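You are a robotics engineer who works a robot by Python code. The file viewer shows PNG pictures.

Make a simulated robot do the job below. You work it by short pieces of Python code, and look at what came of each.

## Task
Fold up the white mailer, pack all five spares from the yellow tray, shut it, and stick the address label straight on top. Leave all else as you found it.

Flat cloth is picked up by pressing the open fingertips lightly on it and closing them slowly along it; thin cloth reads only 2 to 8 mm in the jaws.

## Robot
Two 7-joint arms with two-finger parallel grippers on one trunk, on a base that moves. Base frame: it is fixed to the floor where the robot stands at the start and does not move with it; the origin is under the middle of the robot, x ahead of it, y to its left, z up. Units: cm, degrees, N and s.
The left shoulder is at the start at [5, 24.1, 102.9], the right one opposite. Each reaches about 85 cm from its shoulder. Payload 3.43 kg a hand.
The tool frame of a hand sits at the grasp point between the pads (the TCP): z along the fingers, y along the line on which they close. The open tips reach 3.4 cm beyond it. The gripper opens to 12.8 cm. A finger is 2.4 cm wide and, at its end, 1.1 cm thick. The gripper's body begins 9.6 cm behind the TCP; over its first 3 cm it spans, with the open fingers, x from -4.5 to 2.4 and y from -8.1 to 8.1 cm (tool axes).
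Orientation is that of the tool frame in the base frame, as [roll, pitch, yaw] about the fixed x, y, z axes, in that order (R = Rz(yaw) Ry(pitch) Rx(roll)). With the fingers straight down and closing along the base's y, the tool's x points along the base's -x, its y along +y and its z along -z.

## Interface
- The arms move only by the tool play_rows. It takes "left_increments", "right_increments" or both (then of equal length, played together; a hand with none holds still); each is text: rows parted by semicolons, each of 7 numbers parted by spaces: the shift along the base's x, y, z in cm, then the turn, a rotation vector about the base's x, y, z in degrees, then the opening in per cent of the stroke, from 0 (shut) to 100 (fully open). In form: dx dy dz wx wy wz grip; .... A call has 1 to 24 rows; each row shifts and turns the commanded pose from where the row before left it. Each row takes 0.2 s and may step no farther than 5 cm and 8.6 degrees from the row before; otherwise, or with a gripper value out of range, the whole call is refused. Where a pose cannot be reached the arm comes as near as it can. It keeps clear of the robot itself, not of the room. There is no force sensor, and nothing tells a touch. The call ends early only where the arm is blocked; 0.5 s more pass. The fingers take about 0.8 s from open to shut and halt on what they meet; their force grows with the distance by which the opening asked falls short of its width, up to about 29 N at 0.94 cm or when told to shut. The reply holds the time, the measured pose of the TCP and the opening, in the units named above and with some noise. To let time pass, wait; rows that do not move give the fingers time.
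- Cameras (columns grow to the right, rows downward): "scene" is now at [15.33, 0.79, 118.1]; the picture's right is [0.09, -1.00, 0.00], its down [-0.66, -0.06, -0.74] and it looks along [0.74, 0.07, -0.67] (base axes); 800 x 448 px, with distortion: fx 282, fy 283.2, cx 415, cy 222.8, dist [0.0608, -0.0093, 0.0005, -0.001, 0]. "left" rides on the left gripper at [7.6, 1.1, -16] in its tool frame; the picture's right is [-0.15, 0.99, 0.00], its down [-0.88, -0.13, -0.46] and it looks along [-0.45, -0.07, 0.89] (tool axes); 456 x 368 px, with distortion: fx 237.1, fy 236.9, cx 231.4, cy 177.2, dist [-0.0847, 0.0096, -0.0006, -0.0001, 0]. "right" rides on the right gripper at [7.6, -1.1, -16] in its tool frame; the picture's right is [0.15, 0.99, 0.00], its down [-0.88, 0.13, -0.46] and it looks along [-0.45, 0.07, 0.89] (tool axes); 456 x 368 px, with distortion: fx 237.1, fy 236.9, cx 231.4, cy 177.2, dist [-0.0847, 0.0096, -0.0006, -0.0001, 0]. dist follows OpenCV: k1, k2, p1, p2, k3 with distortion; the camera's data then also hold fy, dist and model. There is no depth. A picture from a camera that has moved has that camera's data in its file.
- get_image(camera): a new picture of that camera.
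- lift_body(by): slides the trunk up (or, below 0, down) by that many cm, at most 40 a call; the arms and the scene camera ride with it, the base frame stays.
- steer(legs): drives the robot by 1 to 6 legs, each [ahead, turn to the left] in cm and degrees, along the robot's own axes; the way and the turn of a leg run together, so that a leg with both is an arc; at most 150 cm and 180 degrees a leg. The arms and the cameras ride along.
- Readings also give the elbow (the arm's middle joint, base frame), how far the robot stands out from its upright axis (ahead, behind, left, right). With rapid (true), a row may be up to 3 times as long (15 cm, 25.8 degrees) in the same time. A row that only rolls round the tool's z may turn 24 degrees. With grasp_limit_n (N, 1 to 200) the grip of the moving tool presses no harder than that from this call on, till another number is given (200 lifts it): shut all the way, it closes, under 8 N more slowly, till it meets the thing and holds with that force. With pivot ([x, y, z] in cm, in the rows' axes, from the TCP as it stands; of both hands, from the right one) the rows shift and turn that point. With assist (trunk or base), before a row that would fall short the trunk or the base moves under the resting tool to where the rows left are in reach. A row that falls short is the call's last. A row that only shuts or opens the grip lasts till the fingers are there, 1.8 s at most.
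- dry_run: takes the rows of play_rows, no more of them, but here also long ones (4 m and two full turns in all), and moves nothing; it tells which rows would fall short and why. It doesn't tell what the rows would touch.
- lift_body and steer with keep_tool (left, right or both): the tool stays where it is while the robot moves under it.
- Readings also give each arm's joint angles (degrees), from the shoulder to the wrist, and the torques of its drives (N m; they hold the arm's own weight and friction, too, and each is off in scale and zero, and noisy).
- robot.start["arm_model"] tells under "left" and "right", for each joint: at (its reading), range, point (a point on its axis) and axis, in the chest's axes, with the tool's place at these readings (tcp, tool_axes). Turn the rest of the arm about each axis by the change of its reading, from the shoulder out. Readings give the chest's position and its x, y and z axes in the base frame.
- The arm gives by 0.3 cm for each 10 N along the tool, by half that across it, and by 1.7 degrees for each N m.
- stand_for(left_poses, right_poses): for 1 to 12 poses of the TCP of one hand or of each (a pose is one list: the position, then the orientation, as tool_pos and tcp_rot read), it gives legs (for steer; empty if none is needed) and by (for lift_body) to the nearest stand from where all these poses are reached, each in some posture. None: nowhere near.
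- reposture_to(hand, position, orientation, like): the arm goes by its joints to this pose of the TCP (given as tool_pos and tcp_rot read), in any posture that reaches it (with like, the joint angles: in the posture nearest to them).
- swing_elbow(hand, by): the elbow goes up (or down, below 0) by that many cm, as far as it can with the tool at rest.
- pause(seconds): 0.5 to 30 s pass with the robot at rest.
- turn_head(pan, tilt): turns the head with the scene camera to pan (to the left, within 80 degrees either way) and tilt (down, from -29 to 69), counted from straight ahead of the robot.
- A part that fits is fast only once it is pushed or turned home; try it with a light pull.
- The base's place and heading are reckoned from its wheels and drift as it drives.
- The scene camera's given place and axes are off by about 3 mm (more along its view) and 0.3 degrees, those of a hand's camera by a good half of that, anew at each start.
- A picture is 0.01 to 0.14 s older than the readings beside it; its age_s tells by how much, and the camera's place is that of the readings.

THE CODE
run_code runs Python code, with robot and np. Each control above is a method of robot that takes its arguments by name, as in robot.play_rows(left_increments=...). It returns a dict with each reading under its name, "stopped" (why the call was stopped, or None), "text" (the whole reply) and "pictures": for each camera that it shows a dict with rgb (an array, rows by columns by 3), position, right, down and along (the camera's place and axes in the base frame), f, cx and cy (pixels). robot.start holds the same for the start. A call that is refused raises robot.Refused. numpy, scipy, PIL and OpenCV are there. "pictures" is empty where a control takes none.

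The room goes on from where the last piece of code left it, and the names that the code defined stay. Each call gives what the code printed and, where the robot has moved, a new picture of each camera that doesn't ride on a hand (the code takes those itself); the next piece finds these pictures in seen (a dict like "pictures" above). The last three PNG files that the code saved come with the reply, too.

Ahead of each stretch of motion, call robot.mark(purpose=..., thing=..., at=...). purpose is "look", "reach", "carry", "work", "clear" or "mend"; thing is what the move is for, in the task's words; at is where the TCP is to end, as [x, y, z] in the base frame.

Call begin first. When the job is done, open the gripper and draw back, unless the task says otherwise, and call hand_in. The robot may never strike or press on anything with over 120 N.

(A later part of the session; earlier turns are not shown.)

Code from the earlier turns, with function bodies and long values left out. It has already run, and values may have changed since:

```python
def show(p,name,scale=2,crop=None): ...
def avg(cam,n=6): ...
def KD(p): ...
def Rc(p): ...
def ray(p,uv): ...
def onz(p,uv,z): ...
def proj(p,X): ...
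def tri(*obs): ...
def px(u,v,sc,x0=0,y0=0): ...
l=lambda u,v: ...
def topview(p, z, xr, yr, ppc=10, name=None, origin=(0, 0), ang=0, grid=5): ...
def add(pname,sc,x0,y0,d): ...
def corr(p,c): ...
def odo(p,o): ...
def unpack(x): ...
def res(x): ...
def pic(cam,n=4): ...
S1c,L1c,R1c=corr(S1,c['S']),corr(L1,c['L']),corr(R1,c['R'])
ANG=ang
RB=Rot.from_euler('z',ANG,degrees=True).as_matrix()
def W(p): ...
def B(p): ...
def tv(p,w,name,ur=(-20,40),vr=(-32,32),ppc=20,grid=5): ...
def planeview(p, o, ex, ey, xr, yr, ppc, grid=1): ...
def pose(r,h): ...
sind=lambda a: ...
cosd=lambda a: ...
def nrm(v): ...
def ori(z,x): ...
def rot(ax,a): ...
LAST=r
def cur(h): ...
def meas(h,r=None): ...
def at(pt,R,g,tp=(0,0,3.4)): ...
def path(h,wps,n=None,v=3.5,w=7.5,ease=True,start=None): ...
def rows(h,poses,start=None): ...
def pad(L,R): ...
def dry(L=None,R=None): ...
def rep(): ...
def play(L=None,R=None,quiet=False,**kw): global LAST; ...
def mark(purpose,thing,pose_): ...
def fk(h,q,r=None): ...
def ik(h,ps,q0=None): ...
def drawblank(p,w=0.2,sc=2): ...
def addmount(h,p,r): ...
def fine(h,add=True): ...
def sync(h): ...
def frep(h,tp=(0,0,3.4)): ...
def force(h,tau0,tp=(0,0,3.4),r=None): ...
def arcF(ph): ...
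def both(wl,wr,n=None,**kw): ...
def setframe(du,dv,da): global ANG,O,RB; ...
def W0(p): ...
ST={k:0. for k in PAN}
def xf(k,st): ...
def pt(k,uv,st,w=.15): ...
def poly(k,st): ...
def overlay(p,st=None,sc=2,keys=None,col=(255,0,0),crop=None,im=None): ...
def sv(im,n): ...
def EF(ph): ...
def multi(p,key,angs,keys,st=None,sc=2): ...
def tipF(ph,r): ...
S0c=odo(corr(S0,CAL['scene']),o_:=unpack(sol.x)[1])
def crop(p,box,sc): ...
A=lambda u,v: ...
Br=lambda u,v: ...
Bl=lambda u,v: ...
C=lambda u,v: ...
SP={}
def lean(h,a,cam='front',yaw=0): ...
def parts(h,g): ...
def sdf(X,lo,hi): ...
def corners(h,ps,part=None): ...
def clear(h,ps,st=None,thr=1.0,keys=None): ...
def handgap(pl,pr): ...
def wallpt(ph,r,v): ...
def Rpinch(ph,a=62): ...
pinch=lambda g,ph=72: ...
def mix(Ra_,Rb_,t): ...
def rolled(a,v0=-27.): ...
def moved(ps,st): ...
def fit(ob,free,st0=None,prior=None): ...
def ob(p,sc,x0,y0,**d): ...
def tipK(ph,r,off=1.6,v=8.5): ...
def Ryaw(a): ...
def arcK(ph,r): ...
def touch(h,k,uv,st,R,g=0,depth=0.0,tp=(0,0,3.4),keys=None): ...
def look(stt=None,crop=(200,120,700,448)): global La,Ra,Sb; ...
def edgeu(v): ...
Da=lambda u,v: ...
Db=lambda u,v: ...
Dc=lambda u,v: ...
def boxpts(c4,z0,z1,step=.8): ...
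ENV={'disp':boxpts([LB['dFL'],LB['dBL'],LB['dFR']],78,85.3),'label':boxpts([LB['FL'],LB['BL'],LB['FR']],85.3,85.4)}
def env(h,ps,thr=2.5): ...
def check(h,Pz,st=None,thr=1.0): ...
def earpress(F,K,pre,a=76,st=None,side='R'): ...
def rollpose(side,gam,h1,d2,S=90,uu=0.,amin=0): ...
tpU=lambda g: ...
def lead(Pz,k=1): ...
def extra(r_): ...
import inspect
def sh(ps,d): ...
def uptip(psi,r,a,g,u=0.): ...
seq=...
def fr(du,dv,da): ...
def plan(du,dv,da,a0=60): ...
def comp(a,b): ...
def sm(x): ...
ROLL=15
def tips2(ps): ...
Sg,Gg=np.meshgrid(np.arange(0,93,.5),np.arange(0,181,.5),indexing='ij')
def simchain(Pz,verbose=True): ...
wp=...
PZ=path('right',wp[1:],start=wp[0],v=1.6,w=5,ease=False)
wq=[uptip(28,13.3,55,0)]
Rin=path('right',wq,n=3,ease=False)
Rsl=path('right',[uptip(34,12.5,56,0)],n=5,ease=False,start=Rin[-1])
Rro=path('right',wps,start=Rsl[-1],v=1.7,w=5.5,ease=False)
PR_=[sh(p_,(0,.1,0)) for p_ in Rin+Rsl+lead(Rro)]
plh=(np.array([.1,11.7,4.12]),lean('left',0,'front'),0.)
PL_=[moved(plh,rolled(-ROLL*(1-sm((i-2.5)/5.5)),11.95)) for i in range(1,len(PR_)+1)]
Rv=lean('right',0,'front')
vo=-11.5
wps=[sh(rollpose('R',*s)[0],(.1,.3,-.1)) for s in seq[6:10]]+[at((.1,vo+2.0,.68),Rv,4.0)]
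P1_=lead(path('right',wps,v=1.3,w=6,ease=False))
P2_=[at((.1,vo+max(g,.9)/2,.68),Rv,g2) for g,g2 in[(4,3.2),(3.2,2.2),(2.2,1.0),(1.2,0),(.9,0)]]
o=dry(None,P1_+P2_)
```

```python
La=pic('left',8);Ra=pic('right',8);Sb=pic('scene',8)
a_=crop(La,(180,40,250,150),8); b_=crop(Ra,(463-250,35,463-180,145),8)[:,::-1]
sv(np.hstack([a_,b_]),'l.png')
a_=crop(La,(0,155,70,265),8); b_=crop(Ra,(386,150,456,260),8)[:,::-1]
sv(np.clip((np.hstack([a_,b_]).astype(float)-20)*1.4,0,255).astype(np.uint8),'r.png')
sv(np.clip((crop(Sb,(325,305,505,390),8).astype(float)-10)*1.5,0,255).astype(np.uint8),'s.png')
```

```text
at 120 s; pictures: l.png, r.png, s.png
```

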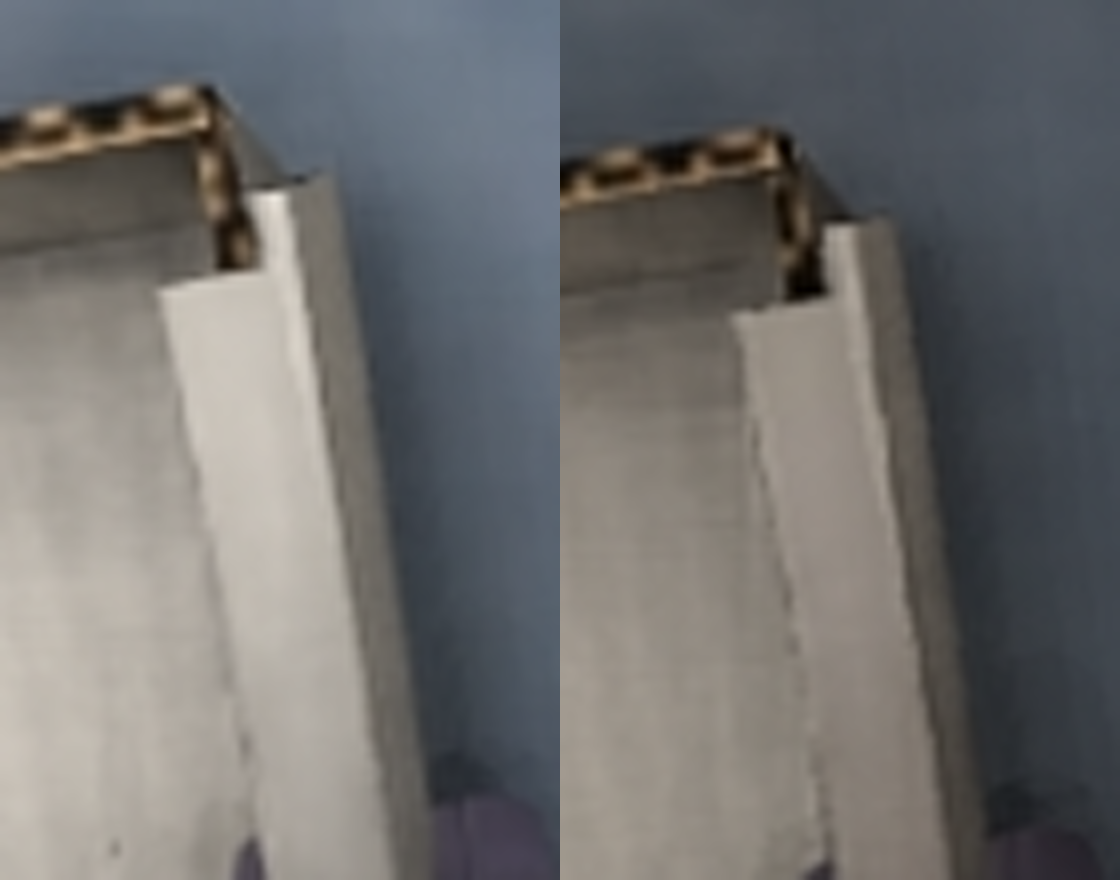

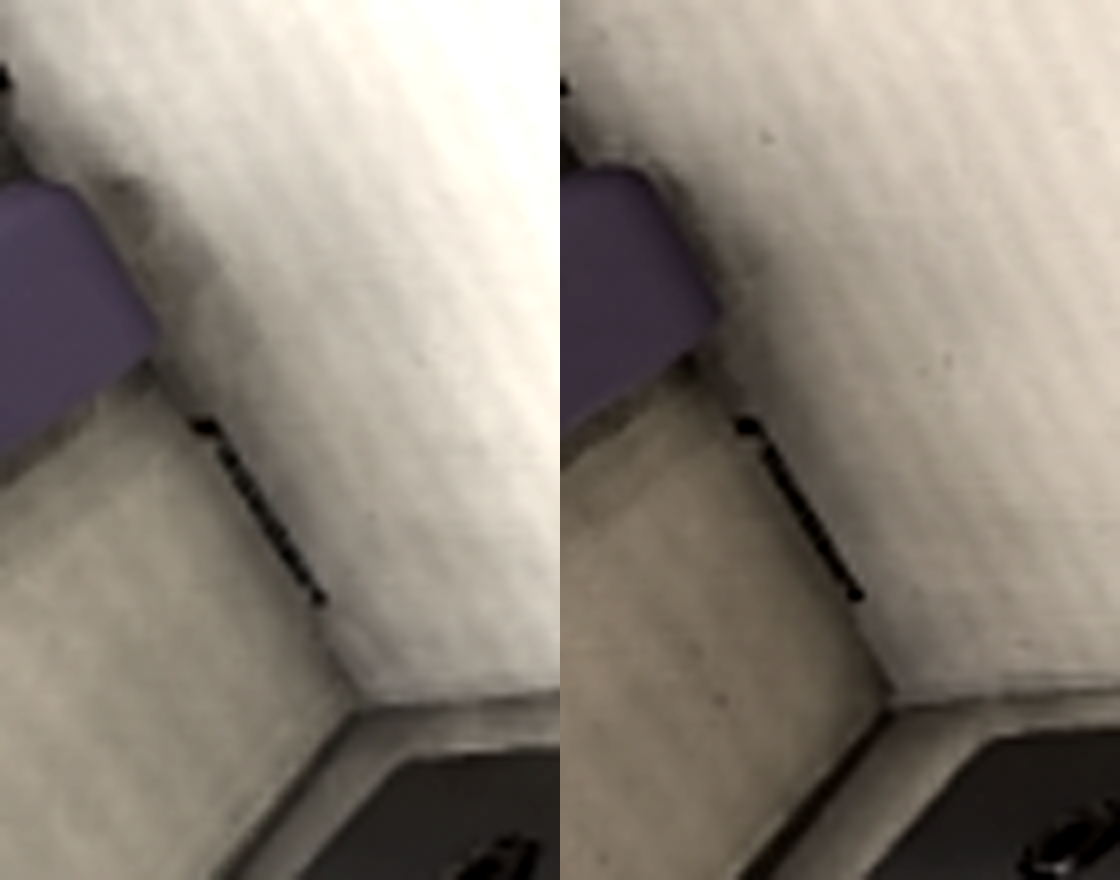

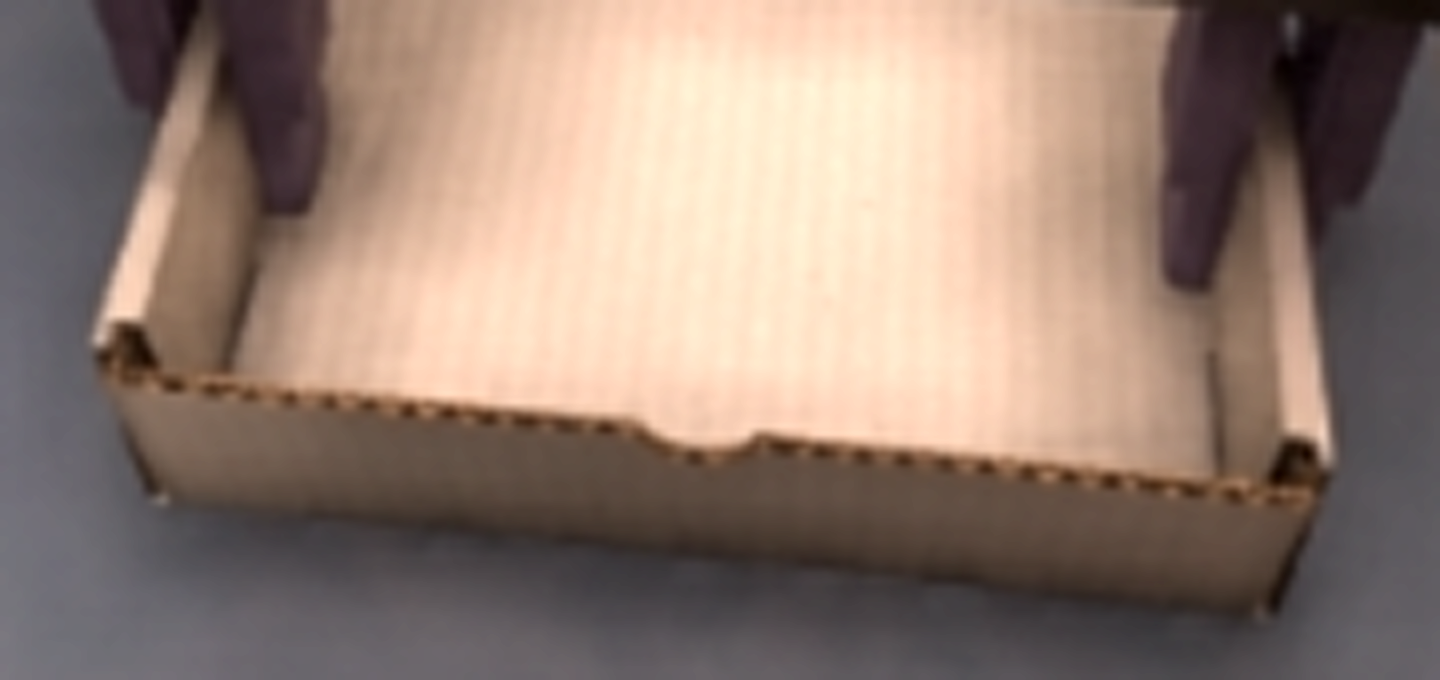

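```python
pl,pr=cur('left'),cur('right')
mark('clear','side walls of the mailer',pr)
r=play([(pl[0],pl[1],3.0)],[(pr[0],pr[1],3.0)]); extra(r)
La2=pic('left',8);Ra2=pic('right',8);Sb2=pic('scene',8)
a_=crop(La2,(180,40,250,150),8); b_=crop(Ra2,(463-250,35,463-180,145),8)[:,::-1]
sv(np.hstack([a_,b_]),'l.png')
a_=crop(La2,(0,155,70,265),8); b_=crop(Ra2,(386,150,456,260),8)[:,::-1]
sv(np.clip((np.hstack([a_,b_]).astype(float)-20)*1.4,0,255).astype(np.uint8),'r.png')
sv(np.clip((crop(Sb2,(325,305,505,390),8).astype(float)-10)*1.5,0,255).astype(np.uint8),'s.png')
frep('left');frep('right')
```

```text
left tcp [ 0.14 11.5   3.97] err [ 0.04 -0.2  -0.15] rot err [ 0.2  -0.2  -0.62] w 2.97 q [63.8, 35.9, -75.4, 106.8, -110.9, 94.8, -113.3] tau [11.81, -0.26, 5.89, 1.43, -0.17, 0.06, 0.17]
right tcp [  0.21 -11.17   4.32] err [ 0.11 -0.12  0.24] rot err [ 0.1   0.3  -0.02] w 2.97 q [59.4, 25.5, -69.7, 102.5, -115.7, 100.9, -110.2] tau [11.41, -0.16, 6.2, 2.38, -0.03, -0.08, -0.03]
['t: 121.0'] ["left joints allow a turn about the tool's z of", "right joints allow a turn about the tool's z of"]
left pt [ 0.05 11.43  0.56] err [-0.05 -0.27 -0.16] roterr [ 0.35 -0.17 -0.47] w 2.97 tau [11.81, -0.26, 5.89, 1.43, -0.17, 0.06]
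right pt [  0.24 -11.23   0.78] err [ 0.14 -0.18  0.1 ] roterr [ 0.01  0.19 -0.14] w 2.97 tau [11.41, -0.16, 6.2, 2.38, -0.03, -0.08]
at 121 s; pictures: scene, l.png, r.png, s.png
```

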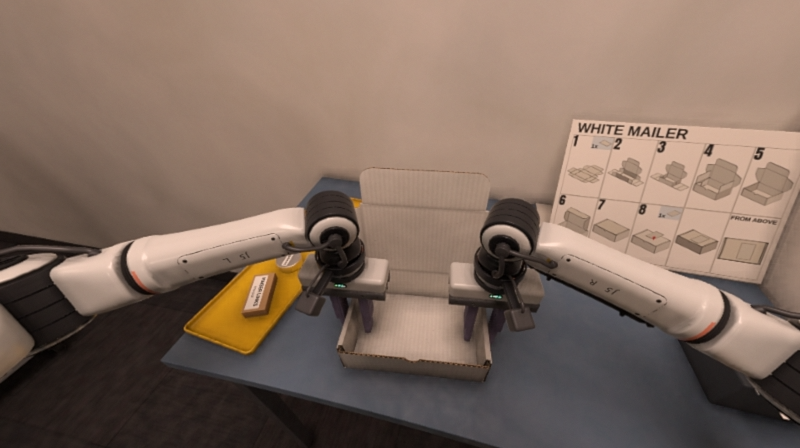

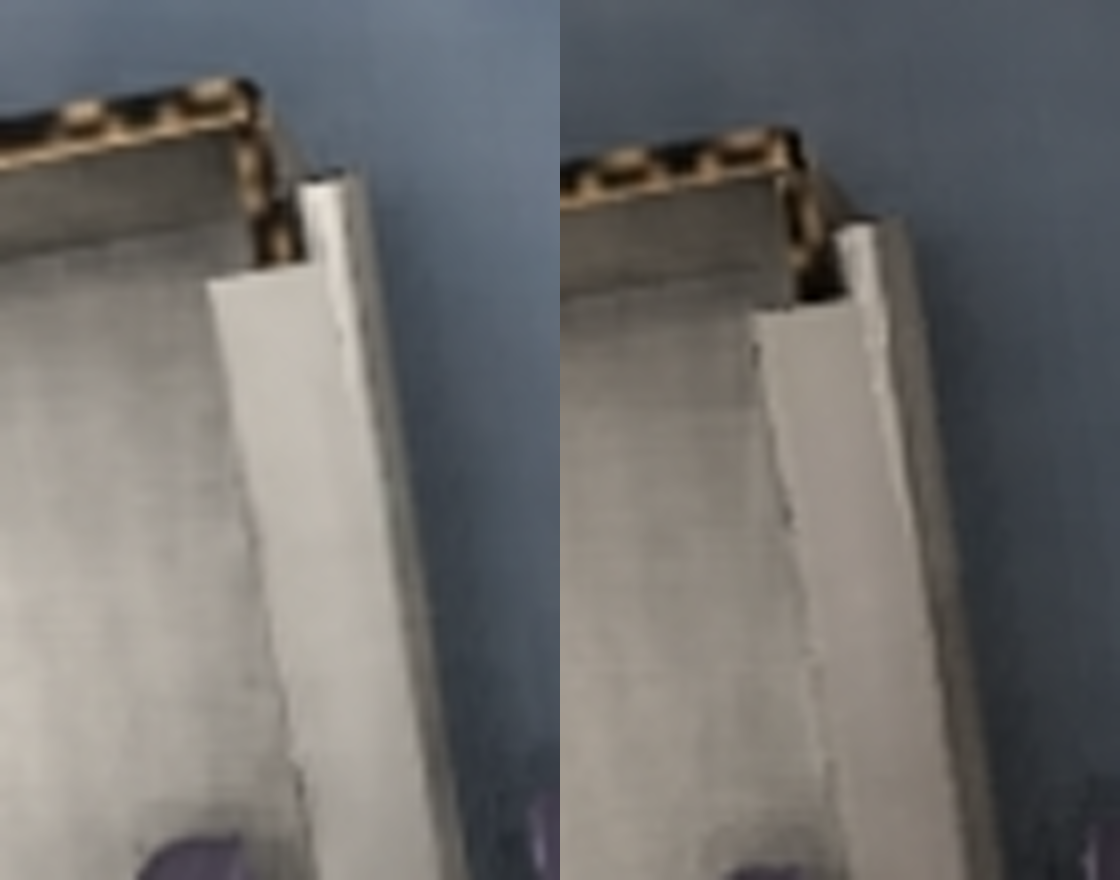

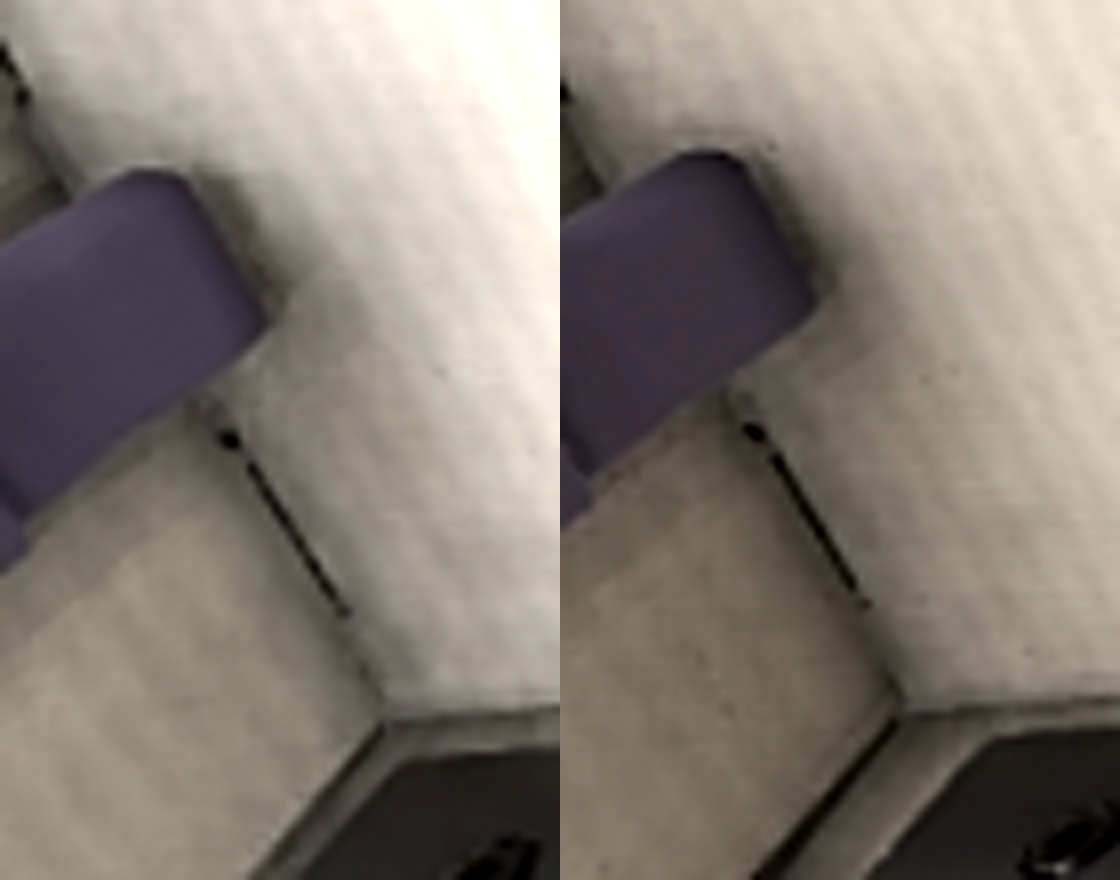

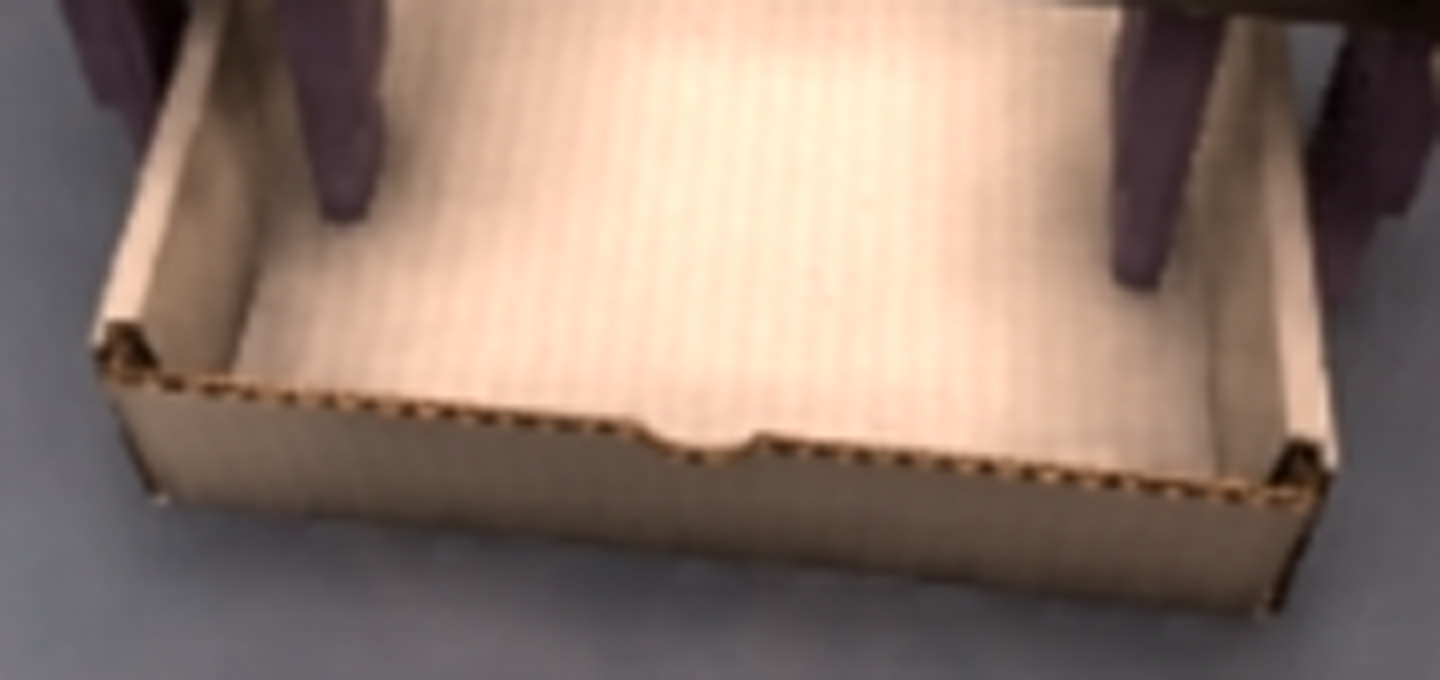

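```python
Sb=Sb2
for k,v in SP.items(): print(k,B(v).round(2))
print('chest',B(LAST['chest position']),ANG)
im=overlay(Sb,None,8,crop=(325,305,505,390)); sv(im,'s.png')
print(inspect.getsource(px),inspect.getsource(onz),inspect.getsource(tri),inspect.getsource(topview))
print({k:(B(v).min(0).round(1),B(v).max(0).round(1)) for k,v in ENV.items()})
```

```text
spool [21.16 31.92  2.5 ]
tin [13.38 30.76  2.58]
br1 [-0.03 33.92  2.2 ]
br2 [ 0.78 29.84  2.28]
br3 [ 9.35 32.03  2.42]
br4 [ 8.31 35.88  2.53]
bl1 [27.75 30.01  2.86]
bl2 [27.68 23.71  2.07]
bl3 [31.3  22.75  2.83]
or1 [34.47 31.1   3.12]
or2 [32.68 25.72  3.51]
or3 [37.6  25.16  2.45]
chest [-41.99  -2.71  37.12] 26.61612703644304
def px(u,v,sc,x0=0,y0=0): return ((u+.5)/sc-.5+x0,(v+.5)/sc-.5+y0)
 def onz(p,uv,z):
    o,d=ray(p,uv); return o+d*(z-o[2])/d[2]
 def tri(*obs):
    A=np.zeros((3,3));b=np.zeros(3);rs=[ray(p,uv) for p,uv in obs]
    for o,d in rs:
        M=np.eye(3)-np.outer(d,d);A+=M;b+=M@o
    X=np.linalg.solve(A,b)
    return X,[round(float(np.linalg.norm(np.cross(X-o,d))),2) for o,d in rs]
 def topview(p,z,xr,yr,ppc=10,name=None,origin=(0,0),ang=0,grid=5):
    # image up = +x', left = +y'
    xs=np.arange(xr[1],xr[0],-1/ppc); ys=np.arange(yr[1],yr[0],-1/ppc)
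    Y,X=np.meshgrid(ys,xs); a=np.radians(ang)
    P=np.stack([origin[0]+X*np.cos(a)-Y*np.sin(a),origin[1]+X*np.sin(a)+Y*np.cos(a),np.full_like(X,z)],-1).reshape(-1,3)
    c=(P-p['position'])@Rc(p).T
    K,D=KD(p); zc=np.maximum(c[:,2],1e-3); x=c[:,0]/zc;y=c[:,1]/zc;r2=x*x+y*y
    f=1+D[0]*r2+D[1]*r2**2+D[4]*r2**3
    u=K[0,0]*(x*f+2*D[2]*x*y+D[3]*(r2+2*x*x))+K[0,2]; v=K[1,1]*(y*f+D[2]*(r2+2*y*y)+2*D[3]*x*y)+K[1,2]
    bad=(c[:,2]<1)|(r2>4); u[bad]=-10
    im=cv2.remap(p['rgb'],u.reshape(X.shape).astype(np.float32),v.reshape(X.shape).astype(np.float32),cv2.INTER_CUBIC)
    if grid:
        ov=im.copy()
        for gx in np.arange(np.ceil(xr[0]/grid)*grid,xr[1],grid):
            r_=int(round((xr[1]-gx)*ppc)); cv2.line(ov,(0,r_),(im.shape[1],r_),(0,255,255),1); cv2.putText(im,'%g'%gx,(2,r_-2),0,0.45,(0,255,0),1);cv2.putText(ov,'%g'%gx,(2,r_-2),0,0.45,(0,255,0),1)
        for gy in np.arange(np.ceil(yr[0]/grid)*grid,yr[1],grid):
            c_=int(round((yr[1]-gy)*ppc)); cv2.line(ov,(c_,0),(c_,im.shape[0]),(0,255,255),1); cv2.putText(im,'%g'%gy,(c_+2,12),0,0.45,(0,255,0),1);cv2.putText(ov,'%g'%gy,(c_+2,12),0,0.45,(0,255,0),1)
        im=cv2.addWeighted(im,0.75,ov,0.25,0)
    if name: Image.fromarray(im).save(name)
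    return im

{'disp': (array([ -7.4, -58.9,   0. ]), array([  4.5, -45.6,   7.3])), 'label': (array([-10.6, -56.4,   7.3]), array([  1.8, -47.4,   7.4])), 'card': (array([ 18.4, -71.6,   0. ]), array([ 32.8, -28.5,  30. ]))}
at 121 s; pictures: s.png
```

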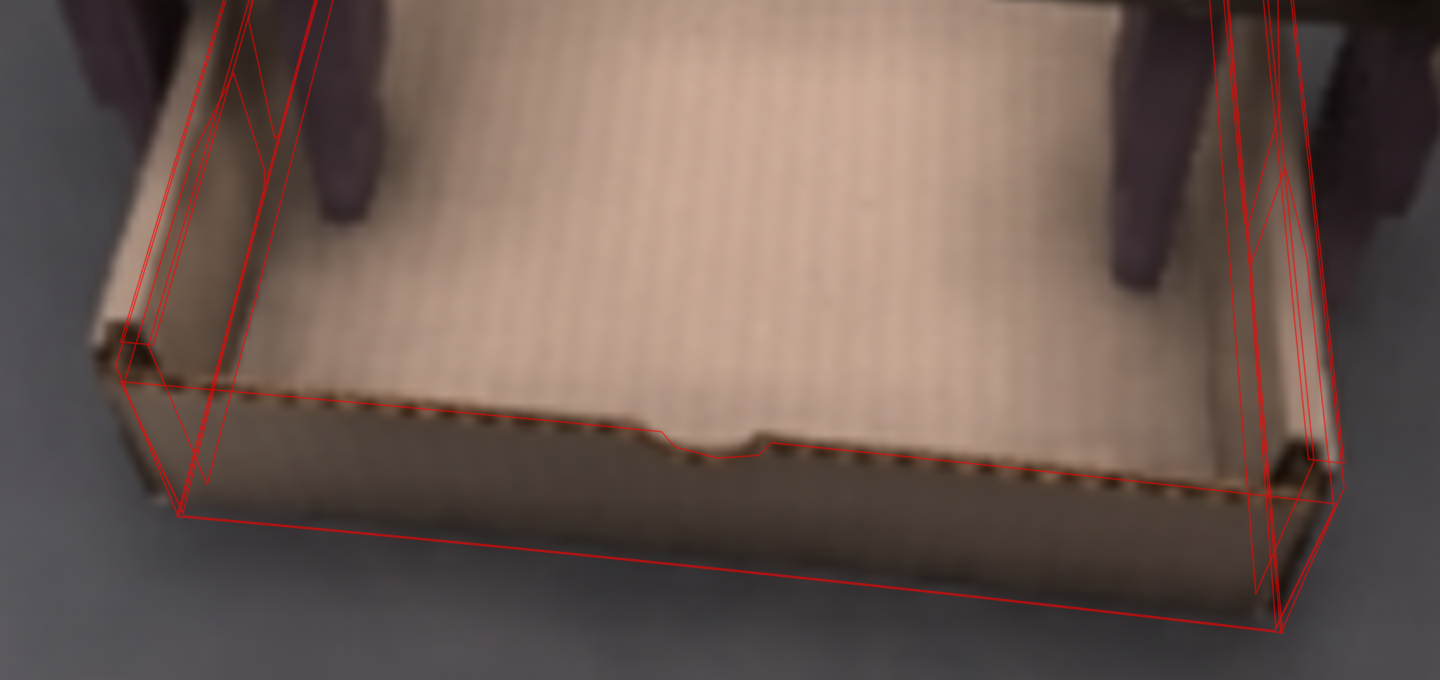

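```python
Lv=lean('left',0,'front')
PL_=[at((.2,11.75,w_),Lv,g_) for w_,g_ in[(2.5,3),(6,3),(9,2.4),(9.6,0),(9.2,0)]]+[at((.4,11.65,w_),Lv,0) for w_ in(8.3,7.7,7.3,7.3)]
PR_=[at((.2,-11.0,w_),Rv,g_) for w_,g_ in[(2.5,3),(6,3),(9,2.4),(9.4,0),(9.0,0)]]+[at((.3,-10.7,w_),Rv,0) for w_ in(8.1,7.5,7.05,7.05)]
tl0=np.array(LAST['left_joint torques']);tr0=np.array(LAST['right_joint torques'])
mark('work','tops of the double side walls',PR_[-1])
r=play(PL_,PR_); extra(r)
frep('left');frep('right'); print(force('left',tl0),force('right',tr0))
La2=pic('left',8);Ra2=pic('right',8);Sb2=pic('scene',8)
sv(np.hstack([crop(La2,(0,0,456,280),2),crop(Ra2,(0,0,456,280),2)]),'l.png')
sv(np.clip((crop(Sb2,(325,295,505,390),8).astype(float)-10)*1.5,0,255).astype(np.uint8),'s.png')
```

```text
left tcp [ 0.34 11.32 11.11] err [-0.06 -0.33  0.41] rot err [ 0.1  -0.3  -0.62] w 0.01 q [73.3, 36.3, -73.9, 108.8, -101.2, 100.0, -111.1] tau [7.78, -0.53, 2.79, -0.11, -0.05, -0.25, 0.14]
right tcp [  0.48 -10.73  11.09] err [ 0.18 -0.03  0.64] rot err [ 0.1  -0.4  -0.12] w 0.0 q [75.7, 27.0, -77.2, 104.1, -101.2, 98.8, -104.9] tau [9.04, -0.36, 2.91, 0.0, 0.04, -0.21, 0.02]
['t: 122.9'] ["left joints allow a turn about the tool's z of", "right joints allow a turn about the tool's z of"]
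left pt [ 0.32 11.38  7.78] err [-0.08 -0.27  0.48] roterr [ 0.26 -0.29 -0.51] w 0.01 tau [7.78, -0.53, 2.79, -0.11, -0.05, -0.25]
right pt [  0.4  -10.79   7.78] err [ 0.1  -0.09  0.73] roterr [ 0.13 -0.37 -0.09] w 0.0 tau [9.04, -0.36, 2.91, 0.0, 0.04, -0.21]
[-0.74  1.08 11.51] [-1.26 -0.35  9.31]
at 123 s; pictures: scene, l.png, s.png
```

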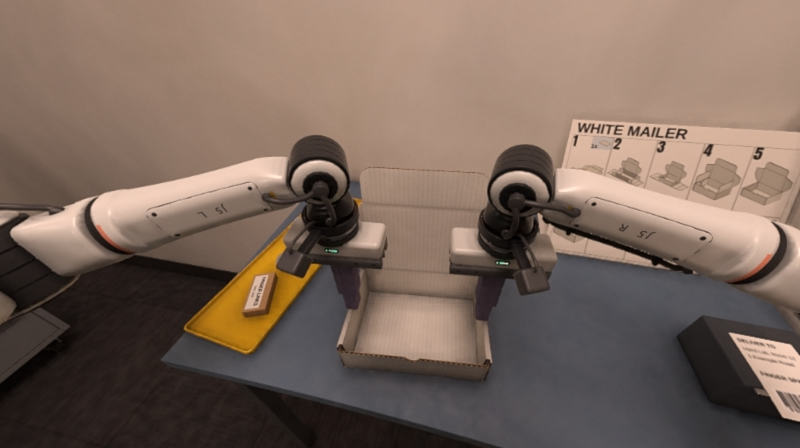

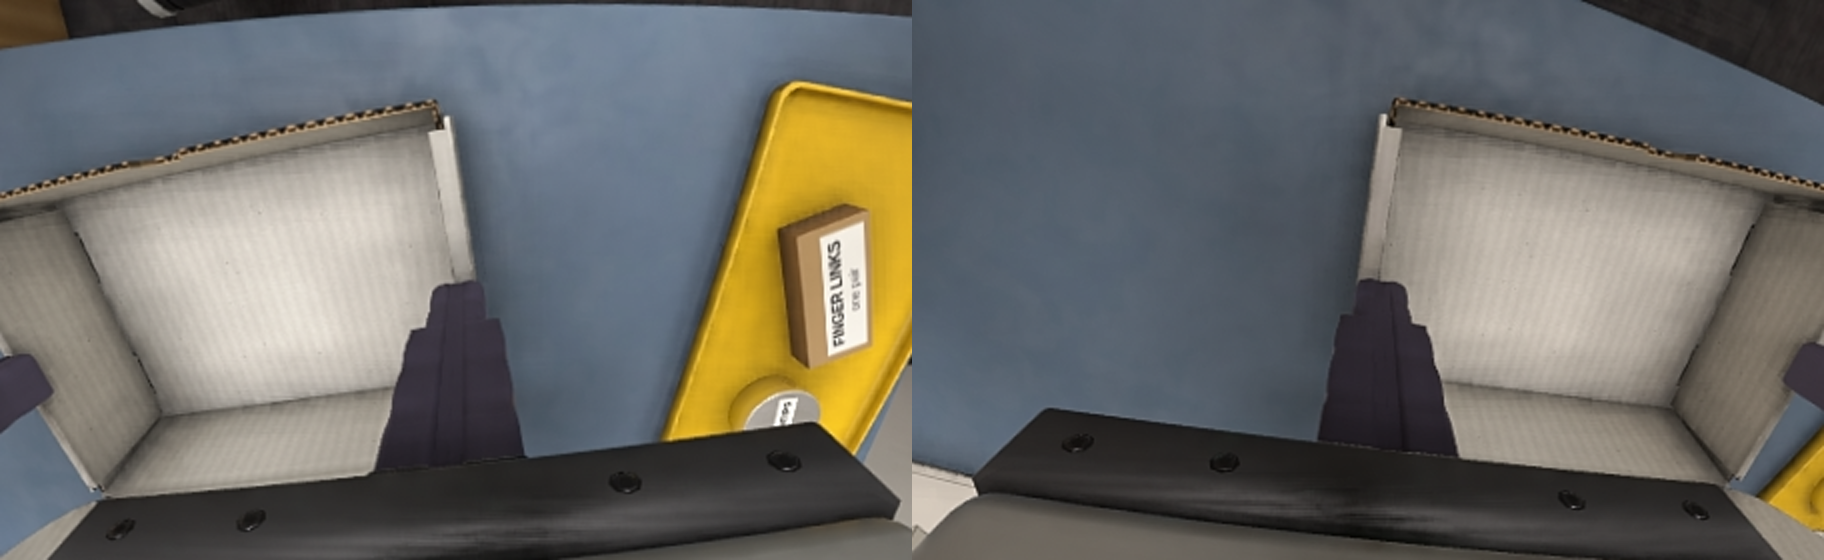

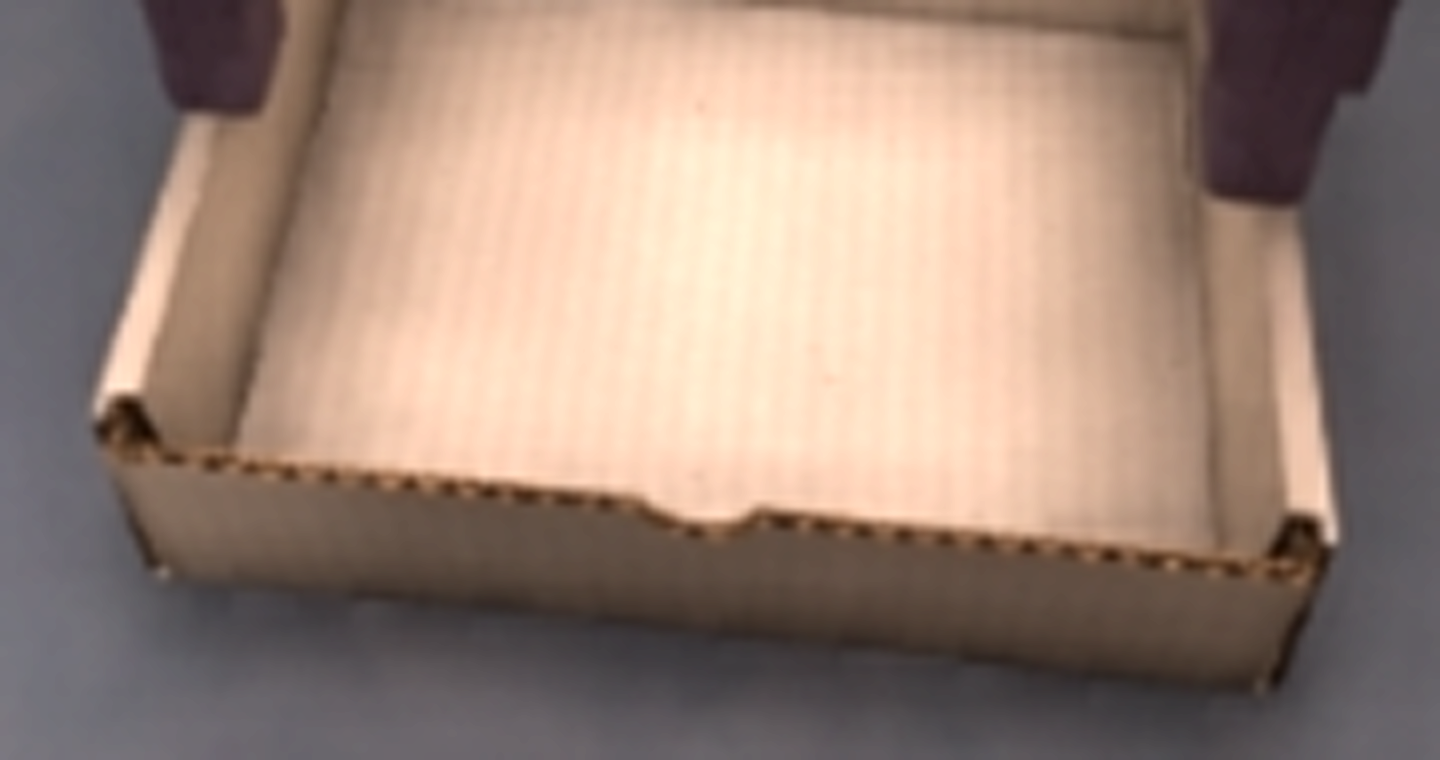

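```python
La=La2;Sb=Sb2;Ra=Ra2
sv(crop(La,(350,80,456,225),7),'l.png'); sv(crop(Sb,(230,262,295,325),12),'s.png')
def tilt(t,yaw=0):
    """cam-front hand, fingers pointing t deg forward, turned yaw deg to the left"""
    return rot((0,0,1),yaw)@rot((0,1,0),-t)@lean('left',0,'front')
print(tilt(20)[:,2])
for nm,c_ in dict(brown=(4.6,33),tin=(13.4,30.8),spool=(21.2,31.9),blue=(29.5,26.5),orange=(36,28)).items():
    for t in(0,15,25,35,45):
        ps=at((*c_,.9),tilt(t),7.)
        o=robot.dry_run(left_increments='; '.join(rows('left',[sh(ps,(0,0,9)),ps])))
        print(nm,t,o['text'][:150])
        if 'every' in o['text']: break
```

```text
[ 0.34  0.   -0.94]
brown 0 every row is in reach
tin 0 every row is in reach
spool 0 left hand would fall short: row 2 (row 2: joint 7 at its end (1 is at the shoulder); short by 0.5 cm and 0.0 degrees; another posture of the arm reach
spool 15 every row is in reach
blue 0 left hand would fall short: row 1, 2 (row 1: joint 7 at its end (1 is at the shoulder); short by 6.0 cm and 0.0 degrees; no clear posture reaches the 
blue 15 every row is in reach
orange 0 left hand would fall short: row 1, 2 (row 1: joint 7 at its end (1 is at the shoulder); short by 13.0 cm and 0.0 degrees; no clear posture reaches the
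orange 15 left hand would fall short: row 1, 2 (row 1: joint 7 at its end (1 is at the shoulder); short by 7.1 cm and 3.0 degrees; no clear posture reaches the 
orange 25 left hand would fall short: row 1, 2 (row 1: joint 7 at its end (1 is at the shoulder); short by 2.1 cm and 1.0 degrees; no clear posture reaches the 
orange 35 every row is in reach
at 123 s; pictures: scene, l.png, s.png
```

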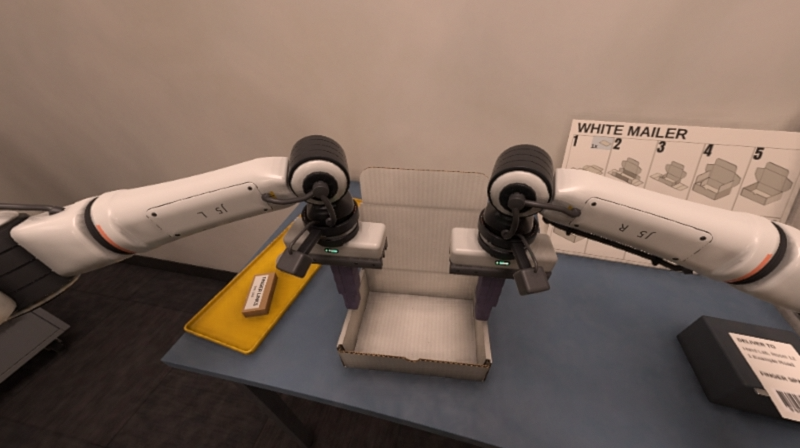

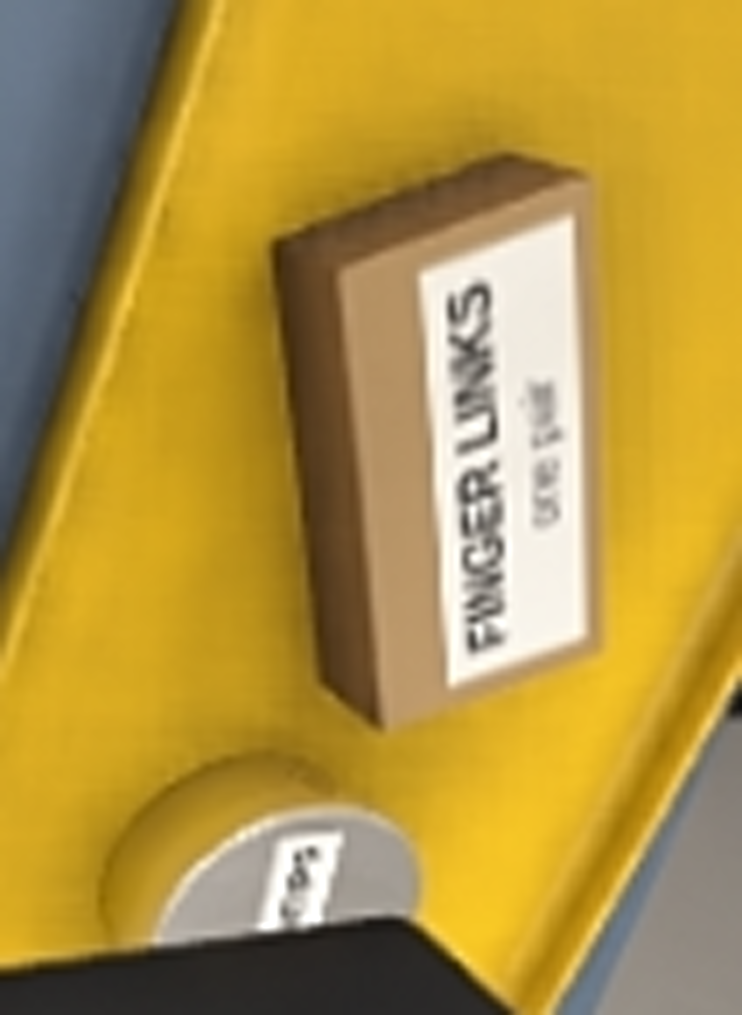

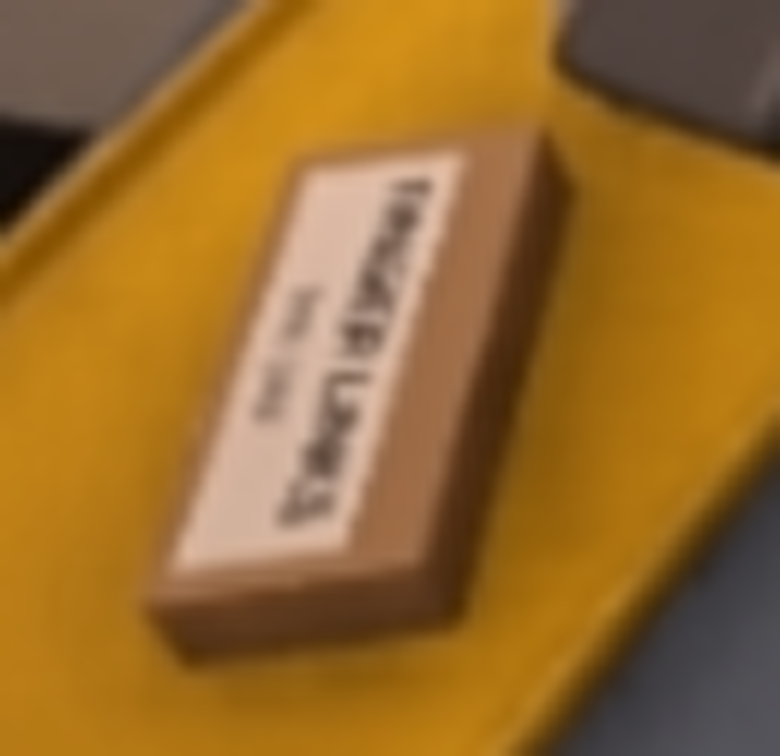

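```python
cl=dict(FR=(338,273),FL=(590,180),BL=(603,651),BR=(385,730),FRb=(272,243),FLb=(508,153),BRb=(322,680))
cs=dict(FR=(422,565),FL=(143,602),BL=(290,158),BR=(542,125),FRb=(462,622),FLb=(188,667),BRb=(575,192))
BRN={}
for k in cl:
    X,e=tri((La,px(*cl[k],7,350,80)),(Sb,px(*cs[k],12,230,262))); BRN[k]=B(X); print(k,B(X).round(2),e, B(onz(La,px(*cl[k],7,350,80),78+(.3 if k.endswith('b') else 2.4))).round(2))
pics=[k for k,v in globals().items() if isinstance(v,dict) and 'rgb' in v and 'position' in v]
for k in pics: print(k,globals()[k]['rgb'].shape,B(globals()[k]['position']).round(1),(RB.T@np.array(globals()[k]['along'])).round(2))
```

```text
FR [ 0.84 29.82  2.46] [0.03, 0.03] [ 0.87 29.91  2.4 ]
FL [-0.19 33.68  2.63] [0.03, 0.03] [-0.11 33.92  2.4 ]
BL [ 8.45 36.16  2.36] [0.02, 0.02] [ 8.45 36.14  2.4 ]
BR [ 8.7  31.36  3.46] [0.01, 0.01] [ 9.43 32.2   2.4 ]
FRb [ 0.65 29.54  1.11] [0.03, 0.03] [ 0.91 30.11  0.3 ]
FLb [-0.28 33.64  0.84] [0.04, 0.04] [-0.11 34.12  0.3 ]
BRb [ 8.79 31.49  1.43] [0.02, 0.02] [ 9.53 32.34  0.3 ]
L0 (368, 456, 3) [-30.    4.9  45.3] [ 0.37 -0.26 -0.89]
R0 (368, 456, 3) [-31.9 -29.9  40.4] [ 0.43 -0.14 -0.89]
S0 (448, 800, 3) [-40.1  -5.9  40.1] [ 0.69 -0.27 -0.67]
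S1 (448, 800, 3) [-26.6  -1.8  52.2] [ 0.74  0.07 -0.67]
L1 (368, 456, 3) [-22.4  12.3  57.2] [ 0.45 -0.07 -0.89]
R1 (368, 456, 3) [ -8.5 -19.5  52.4] [ 0.45  0.07 -0.89]
S1c (448, 800, 3) [-26.4  -2.   51.7] [ 0.74  0.07 -0.67]
L1c (368, 456, 3) [-22.4  12.6  57.1] [ 0.45 -0.07 -0.89]
R1c (368, 456, 3) [ -8.7 -19.6  52.9] [ 0.45  0.07 -0.89]
L2 (368, 456, 3) [-3.6 18.9 13.9] [ 0.45 -0.72 -0.52]
R2 (368, 456, 3) [-9.1 -0.5 21.3] [ 0.1  -0.45 -0.88]
Ra (368, 456, 3) [ -7.5 -12.   27.5] [ 0.46  0.07 -0.89]
Rb (368, 456, 3) [-12.4  -0.8  25.6] [ 0.34 -0.43 -0.84]
La (368, 456, 3) [-7.4 12.8 27. ] [ 0.45 -0.07 -0.89]
Sa (448, 800, 3) [-26.4  -2.   51.8] [ 0.74  0.07 -0.67]
Sb (448, 800, 3) [-26.5  -2.   51.7] [ 0.74  0.07 -0.67]
Lb (368, 456, 3) [-8.2 16.1 12.2] [ 0.51 -0.69 -0.51]
S0c (448, 800, 3) [-39.8  -6.3  39.6] [ 0.7  -0.26 -0.67]
L0c (368, 456, 3) [-29.7   5.1  45.2] [ 0.37 -0.26 -0.89]
S2 (448, 800, 3) [-26.4  -2.   51.7] [ 0.74  0.07 -0.67]
Rprev (368, 456, 3) [  1.1 -32.1  19.1] [-0.09  0.75 -0.65]
Lprev (368, 456, 3) [-13.7   4.7  20. ] [ 0.46  0.03 -0.89]
Ra2 (368, 456, 3) [ -7.5 -12.   27.5] [ 0.46  0.07 -0.89]
La2 (368, 456, 3) [-7.4 12.8 27. ] [ 0.45 -0.07 -0.89]
Sb2 (448, 800, 3) [-26.5  -2.   51.7] [ 0.74  0.07 -0.67]
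at 123 s; pictures: none, as the robot has not moved
```

```python
ims=[tv(p_,2.6,None,(-12,46),(14,46),16) for p_ in(S1c,L1c,S0c)]
sv(np.hstack(ims),'l.png')
sv(crop(S1c,(180,170,390,360),5),'s.png')
```

```text
at 123 s; pictures: l.png, s.png
```

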